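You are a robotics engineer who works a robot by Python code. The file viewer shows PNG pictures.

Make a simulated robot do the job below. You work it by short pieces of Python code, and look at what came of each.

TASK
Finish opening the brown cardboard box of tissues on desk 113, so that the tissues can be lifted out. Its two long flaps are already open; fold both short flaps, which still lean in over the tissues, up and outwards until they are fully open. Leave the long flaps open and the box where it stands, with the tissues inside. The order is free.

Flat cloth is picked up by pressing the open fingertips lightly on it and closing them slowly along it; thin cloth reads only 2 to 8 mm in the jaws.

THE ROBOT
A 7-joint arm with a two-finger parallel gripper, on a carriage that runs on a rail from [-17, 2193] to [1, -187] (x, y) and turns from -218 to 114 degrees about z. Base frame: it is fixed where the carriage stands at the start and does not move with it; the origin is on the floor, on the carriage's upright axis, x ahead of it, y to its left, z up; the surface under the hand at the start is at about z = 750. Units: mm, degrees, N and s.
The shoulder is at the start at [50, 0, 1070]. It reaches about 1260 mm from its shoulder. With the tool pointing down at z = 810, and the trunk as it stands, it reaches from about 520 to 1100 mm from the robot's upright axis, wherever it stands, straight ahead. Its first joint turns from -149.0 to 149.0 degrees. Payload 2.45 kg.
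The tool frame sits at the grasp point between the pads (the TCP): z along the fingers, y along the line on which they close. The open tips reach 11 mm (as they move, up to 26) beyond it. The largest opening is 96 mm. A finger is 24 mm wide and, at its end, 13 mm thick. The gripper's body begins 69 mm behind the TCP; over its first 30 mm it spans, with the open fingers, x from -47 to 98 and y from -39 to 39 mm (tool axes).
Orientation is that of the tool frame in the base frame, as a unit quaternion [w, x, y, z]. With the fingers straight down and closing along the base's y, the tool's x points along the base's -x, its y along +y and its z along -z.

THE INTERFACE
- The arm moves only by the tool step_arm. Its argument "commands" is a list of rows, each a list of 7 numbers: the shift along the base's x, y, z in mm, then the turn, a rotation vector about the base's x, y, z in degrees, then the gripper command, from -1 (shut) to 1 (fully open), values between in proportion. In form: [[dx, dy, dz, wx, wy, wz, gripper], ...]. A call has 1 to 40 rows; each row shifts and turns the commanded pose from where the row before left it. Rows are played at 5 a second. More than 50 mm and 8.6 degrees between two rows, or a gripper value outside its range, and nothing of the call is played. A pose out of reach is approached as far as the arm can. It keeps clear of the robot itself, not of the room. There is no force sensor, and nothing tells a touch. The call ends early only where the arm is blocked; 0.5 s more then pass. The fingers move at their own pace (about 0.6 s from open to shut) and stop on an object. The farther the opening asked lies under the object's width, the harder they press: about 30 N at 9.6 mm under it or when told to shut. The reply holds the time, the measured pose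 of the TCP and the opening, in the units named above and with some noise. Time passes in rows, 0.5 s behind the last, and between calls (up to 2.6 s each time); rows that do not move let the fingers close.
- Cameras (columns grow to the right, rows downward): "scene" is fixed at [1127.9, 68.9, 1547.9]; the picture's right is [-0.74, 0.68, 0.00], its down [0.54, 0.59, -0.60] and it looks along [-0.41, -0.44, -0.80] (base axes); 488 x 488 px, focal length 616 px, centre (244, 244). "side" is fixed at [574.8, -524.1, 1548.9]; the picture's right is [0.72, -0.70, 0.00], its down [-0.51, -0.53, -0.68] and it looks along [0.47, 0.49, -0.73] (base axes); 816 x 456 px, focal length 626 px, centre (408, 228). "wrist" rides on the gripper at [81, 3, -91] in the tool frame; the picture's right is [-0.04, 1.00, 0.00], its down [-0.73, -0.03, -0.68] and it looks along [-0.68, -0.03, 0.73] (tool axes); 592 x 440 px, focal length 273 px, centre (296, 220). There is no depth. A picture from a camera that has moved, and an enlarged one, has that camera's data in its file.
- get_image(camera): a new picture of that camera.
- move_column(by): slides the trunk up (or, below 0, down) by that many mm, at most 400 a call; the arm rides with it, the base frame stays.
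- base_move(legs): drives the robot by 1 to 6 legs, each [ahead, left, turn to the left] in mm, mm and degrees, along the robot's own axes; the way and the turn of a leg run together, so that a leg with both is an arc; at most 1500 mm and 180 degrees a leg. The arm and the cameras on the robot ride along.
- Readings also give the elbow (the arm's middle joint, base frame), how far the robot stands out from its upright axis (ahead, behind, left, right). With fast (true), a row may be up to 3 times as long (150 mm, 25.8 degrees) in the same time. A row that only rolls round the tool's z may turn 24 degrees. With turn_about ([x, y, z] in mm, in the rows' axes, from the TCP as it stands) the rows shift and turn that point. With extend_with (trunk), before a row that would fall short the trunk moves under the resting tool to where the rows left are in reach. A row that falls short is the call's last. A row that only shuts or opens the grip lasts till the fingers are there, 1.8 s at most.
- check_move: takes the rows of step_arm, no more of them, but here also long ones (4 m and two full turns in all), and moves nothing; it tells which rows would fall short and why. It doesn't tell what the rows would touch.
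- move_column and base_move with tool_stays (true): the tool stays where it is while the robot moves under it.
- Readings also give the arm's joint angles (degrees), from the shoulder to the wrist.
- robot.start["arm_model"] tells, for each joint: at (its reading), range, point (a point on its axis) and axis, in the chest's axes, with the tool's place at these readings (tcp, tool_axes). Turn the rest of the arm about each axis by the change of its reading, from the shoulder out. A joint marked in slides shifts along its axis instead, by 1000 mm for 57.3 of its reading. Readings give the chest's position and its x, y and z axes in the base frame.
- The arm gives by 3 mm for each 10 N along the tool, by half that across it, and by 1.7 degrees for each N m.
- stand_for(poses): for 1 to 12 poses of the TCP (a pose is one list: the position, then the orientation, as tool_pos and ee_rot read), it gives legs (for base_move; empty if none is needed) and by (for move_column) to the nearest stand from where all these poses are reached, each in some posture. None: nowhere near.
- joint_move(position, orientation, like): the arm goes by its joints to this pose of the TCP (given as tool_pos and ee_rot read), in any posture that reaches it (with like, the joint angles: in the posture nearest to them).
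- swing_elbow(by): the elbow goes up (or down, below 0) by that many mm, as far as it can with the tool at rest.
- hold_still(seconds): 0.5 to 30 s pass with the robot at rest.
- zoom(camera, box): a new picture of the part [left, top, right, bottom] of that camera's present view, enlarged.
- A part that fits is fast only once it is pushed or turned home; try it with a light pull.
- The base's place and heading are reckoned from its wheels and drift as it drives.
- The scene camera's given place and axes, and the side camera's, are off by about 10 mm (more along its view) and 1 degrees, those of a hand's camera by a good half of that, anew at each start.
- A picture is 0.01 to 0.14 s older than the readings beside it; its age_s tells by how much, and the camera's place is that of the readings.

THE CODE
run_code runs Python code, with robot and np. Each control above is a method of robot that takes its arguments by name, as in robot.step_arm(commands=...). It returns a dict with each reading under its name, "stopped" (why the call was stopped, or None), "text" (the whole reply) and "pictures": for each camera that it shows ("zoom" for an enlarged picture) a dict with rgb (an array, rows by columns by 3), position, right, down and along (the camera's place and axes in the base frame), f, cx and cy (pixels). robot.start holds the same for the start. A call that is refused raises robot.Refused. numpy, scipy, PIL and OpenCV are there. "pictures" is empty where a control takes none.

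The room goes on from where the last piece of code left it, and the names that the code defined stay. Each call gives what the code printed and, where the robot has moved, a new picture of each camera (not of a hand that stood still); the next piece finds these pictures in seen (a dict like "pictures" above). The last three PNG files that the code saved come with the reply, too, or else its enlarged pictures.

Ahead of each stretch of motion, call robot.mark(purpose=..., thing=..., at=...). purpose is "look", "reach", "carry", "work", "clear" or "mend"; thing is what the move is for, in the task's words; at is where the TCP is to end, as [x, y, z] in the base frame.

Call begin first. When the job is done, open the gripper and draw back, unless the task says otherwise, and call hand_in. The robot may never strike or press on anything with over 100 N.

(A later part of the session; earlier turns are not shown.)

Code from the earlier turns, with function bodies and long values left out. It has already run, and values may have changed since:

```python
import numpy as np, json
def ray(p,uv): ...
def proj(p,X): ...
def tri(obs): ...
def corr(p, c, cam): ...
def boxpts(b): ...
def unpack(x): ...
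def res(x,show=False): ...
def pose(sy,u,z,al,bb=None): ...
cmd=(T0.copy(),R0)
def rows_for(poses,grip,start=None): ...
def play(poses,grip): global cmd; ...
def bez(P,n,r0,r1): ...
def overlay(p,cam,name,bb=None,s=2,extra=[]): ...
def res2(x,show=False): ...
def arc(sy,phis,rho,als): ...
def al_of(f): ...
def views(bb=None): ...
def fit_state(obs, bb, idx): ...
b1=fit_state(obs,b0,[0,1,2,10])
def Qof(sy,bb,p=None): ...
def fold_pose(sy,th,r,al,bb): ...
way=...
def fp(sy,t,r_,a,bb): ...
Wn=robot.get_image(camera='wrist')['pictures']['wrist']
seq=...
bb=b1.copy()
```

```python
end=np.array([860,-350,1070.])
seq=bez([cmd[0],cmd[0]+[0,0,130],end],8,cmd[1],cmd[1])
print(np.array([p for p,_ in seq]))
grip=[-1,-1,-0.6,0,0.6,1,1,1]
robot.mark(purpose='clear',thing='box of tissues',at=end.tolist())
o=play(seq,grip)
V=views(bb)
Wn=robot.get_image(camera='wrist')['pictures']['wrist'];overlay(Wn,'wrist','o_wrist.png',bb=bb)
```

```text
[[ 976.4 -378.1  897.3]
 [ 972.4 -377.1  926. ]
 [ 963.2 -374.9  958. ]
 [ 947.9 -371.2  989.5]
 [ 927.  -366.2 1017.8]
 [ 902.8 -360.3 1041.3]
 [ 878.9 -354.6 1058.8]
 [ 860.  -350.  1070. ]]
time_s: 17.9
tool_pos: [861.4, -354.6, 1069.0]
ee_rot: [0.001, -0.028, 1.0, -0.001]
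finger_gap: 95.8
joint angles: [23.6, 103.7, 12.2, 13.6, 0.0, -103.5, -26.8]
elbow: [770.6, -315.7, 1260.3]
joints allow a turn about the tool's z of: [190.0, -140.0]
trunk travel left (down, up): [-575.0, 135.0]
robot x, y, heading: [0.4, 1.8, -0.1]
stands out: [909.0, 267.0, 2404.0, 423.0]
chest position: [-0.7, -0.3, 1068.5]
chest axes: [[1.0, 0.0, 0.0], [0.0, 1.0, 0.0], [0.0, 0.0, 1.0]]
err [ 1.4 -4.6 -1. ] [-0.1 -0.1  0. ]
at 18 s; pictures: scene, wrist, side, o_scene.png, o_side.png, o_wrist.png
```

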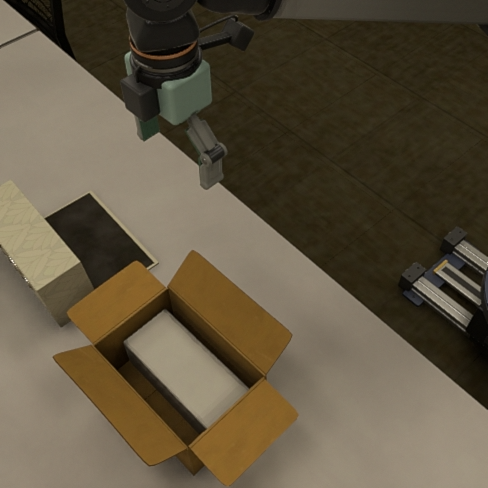

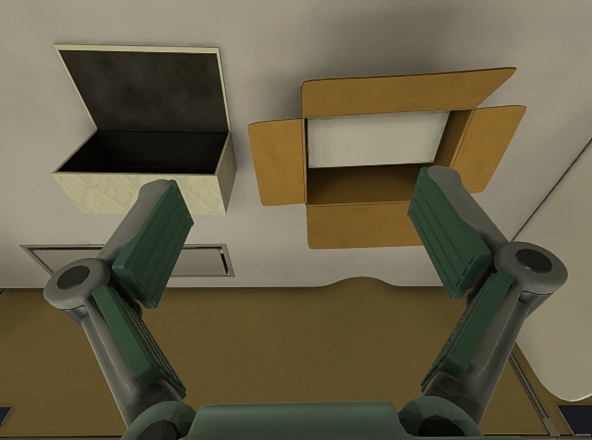

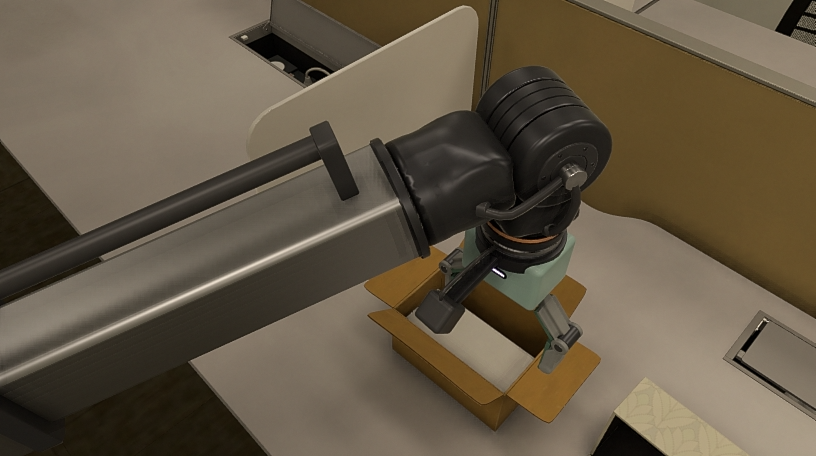

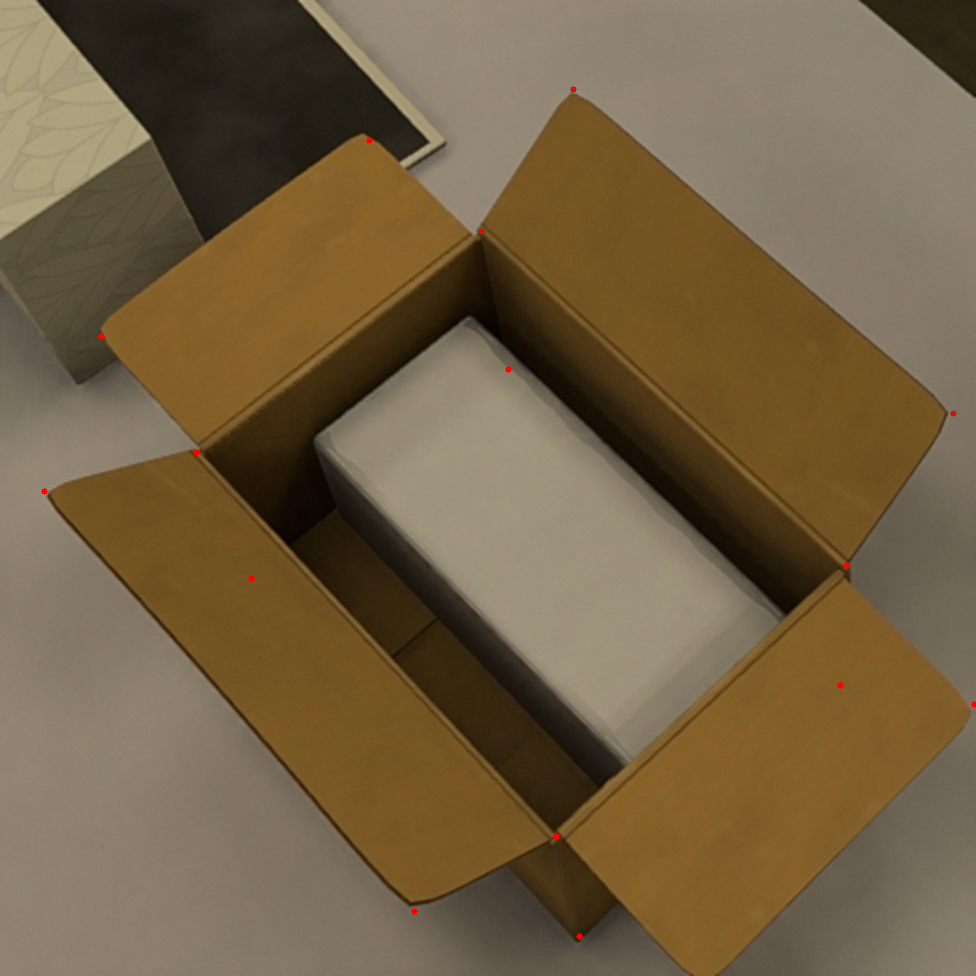

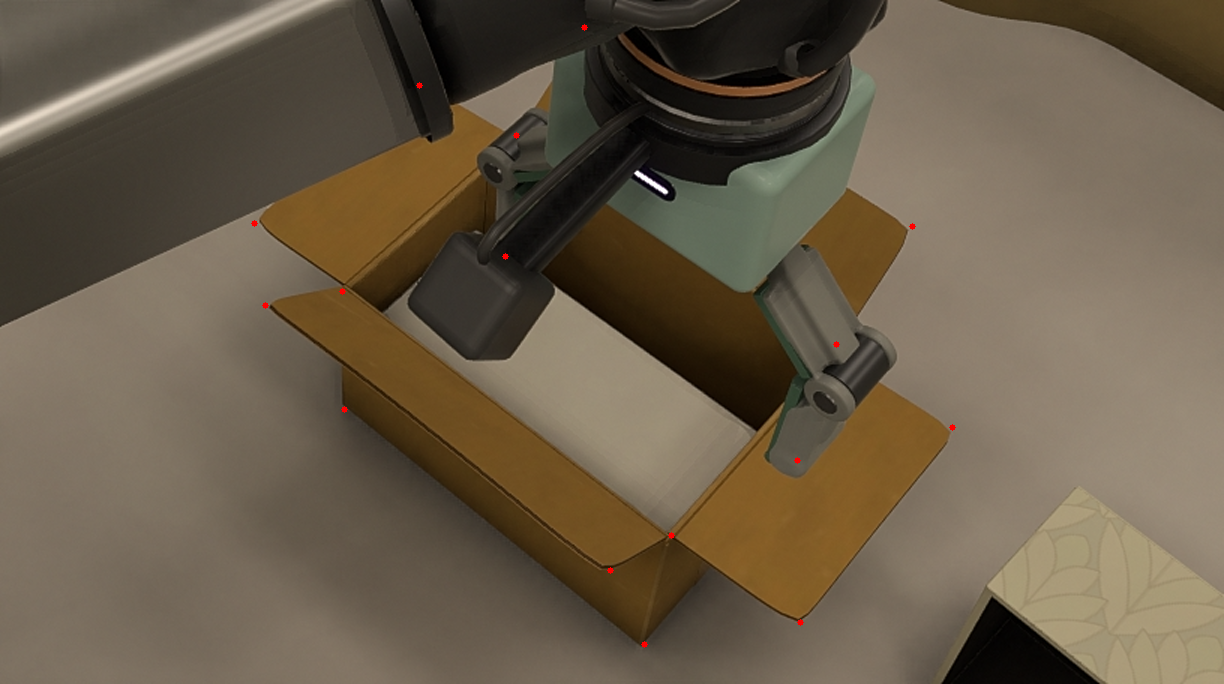

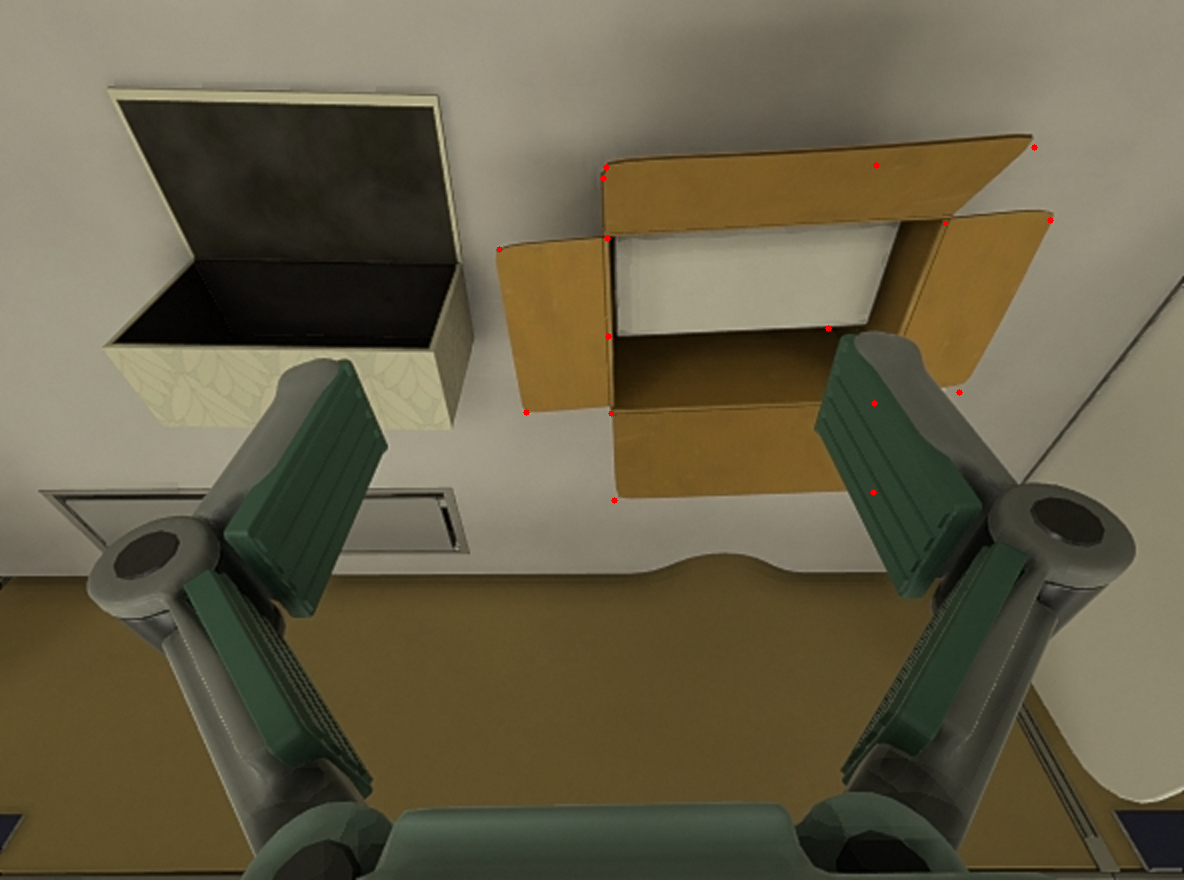

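Request:
hand_in()

```text
Handed in.
```

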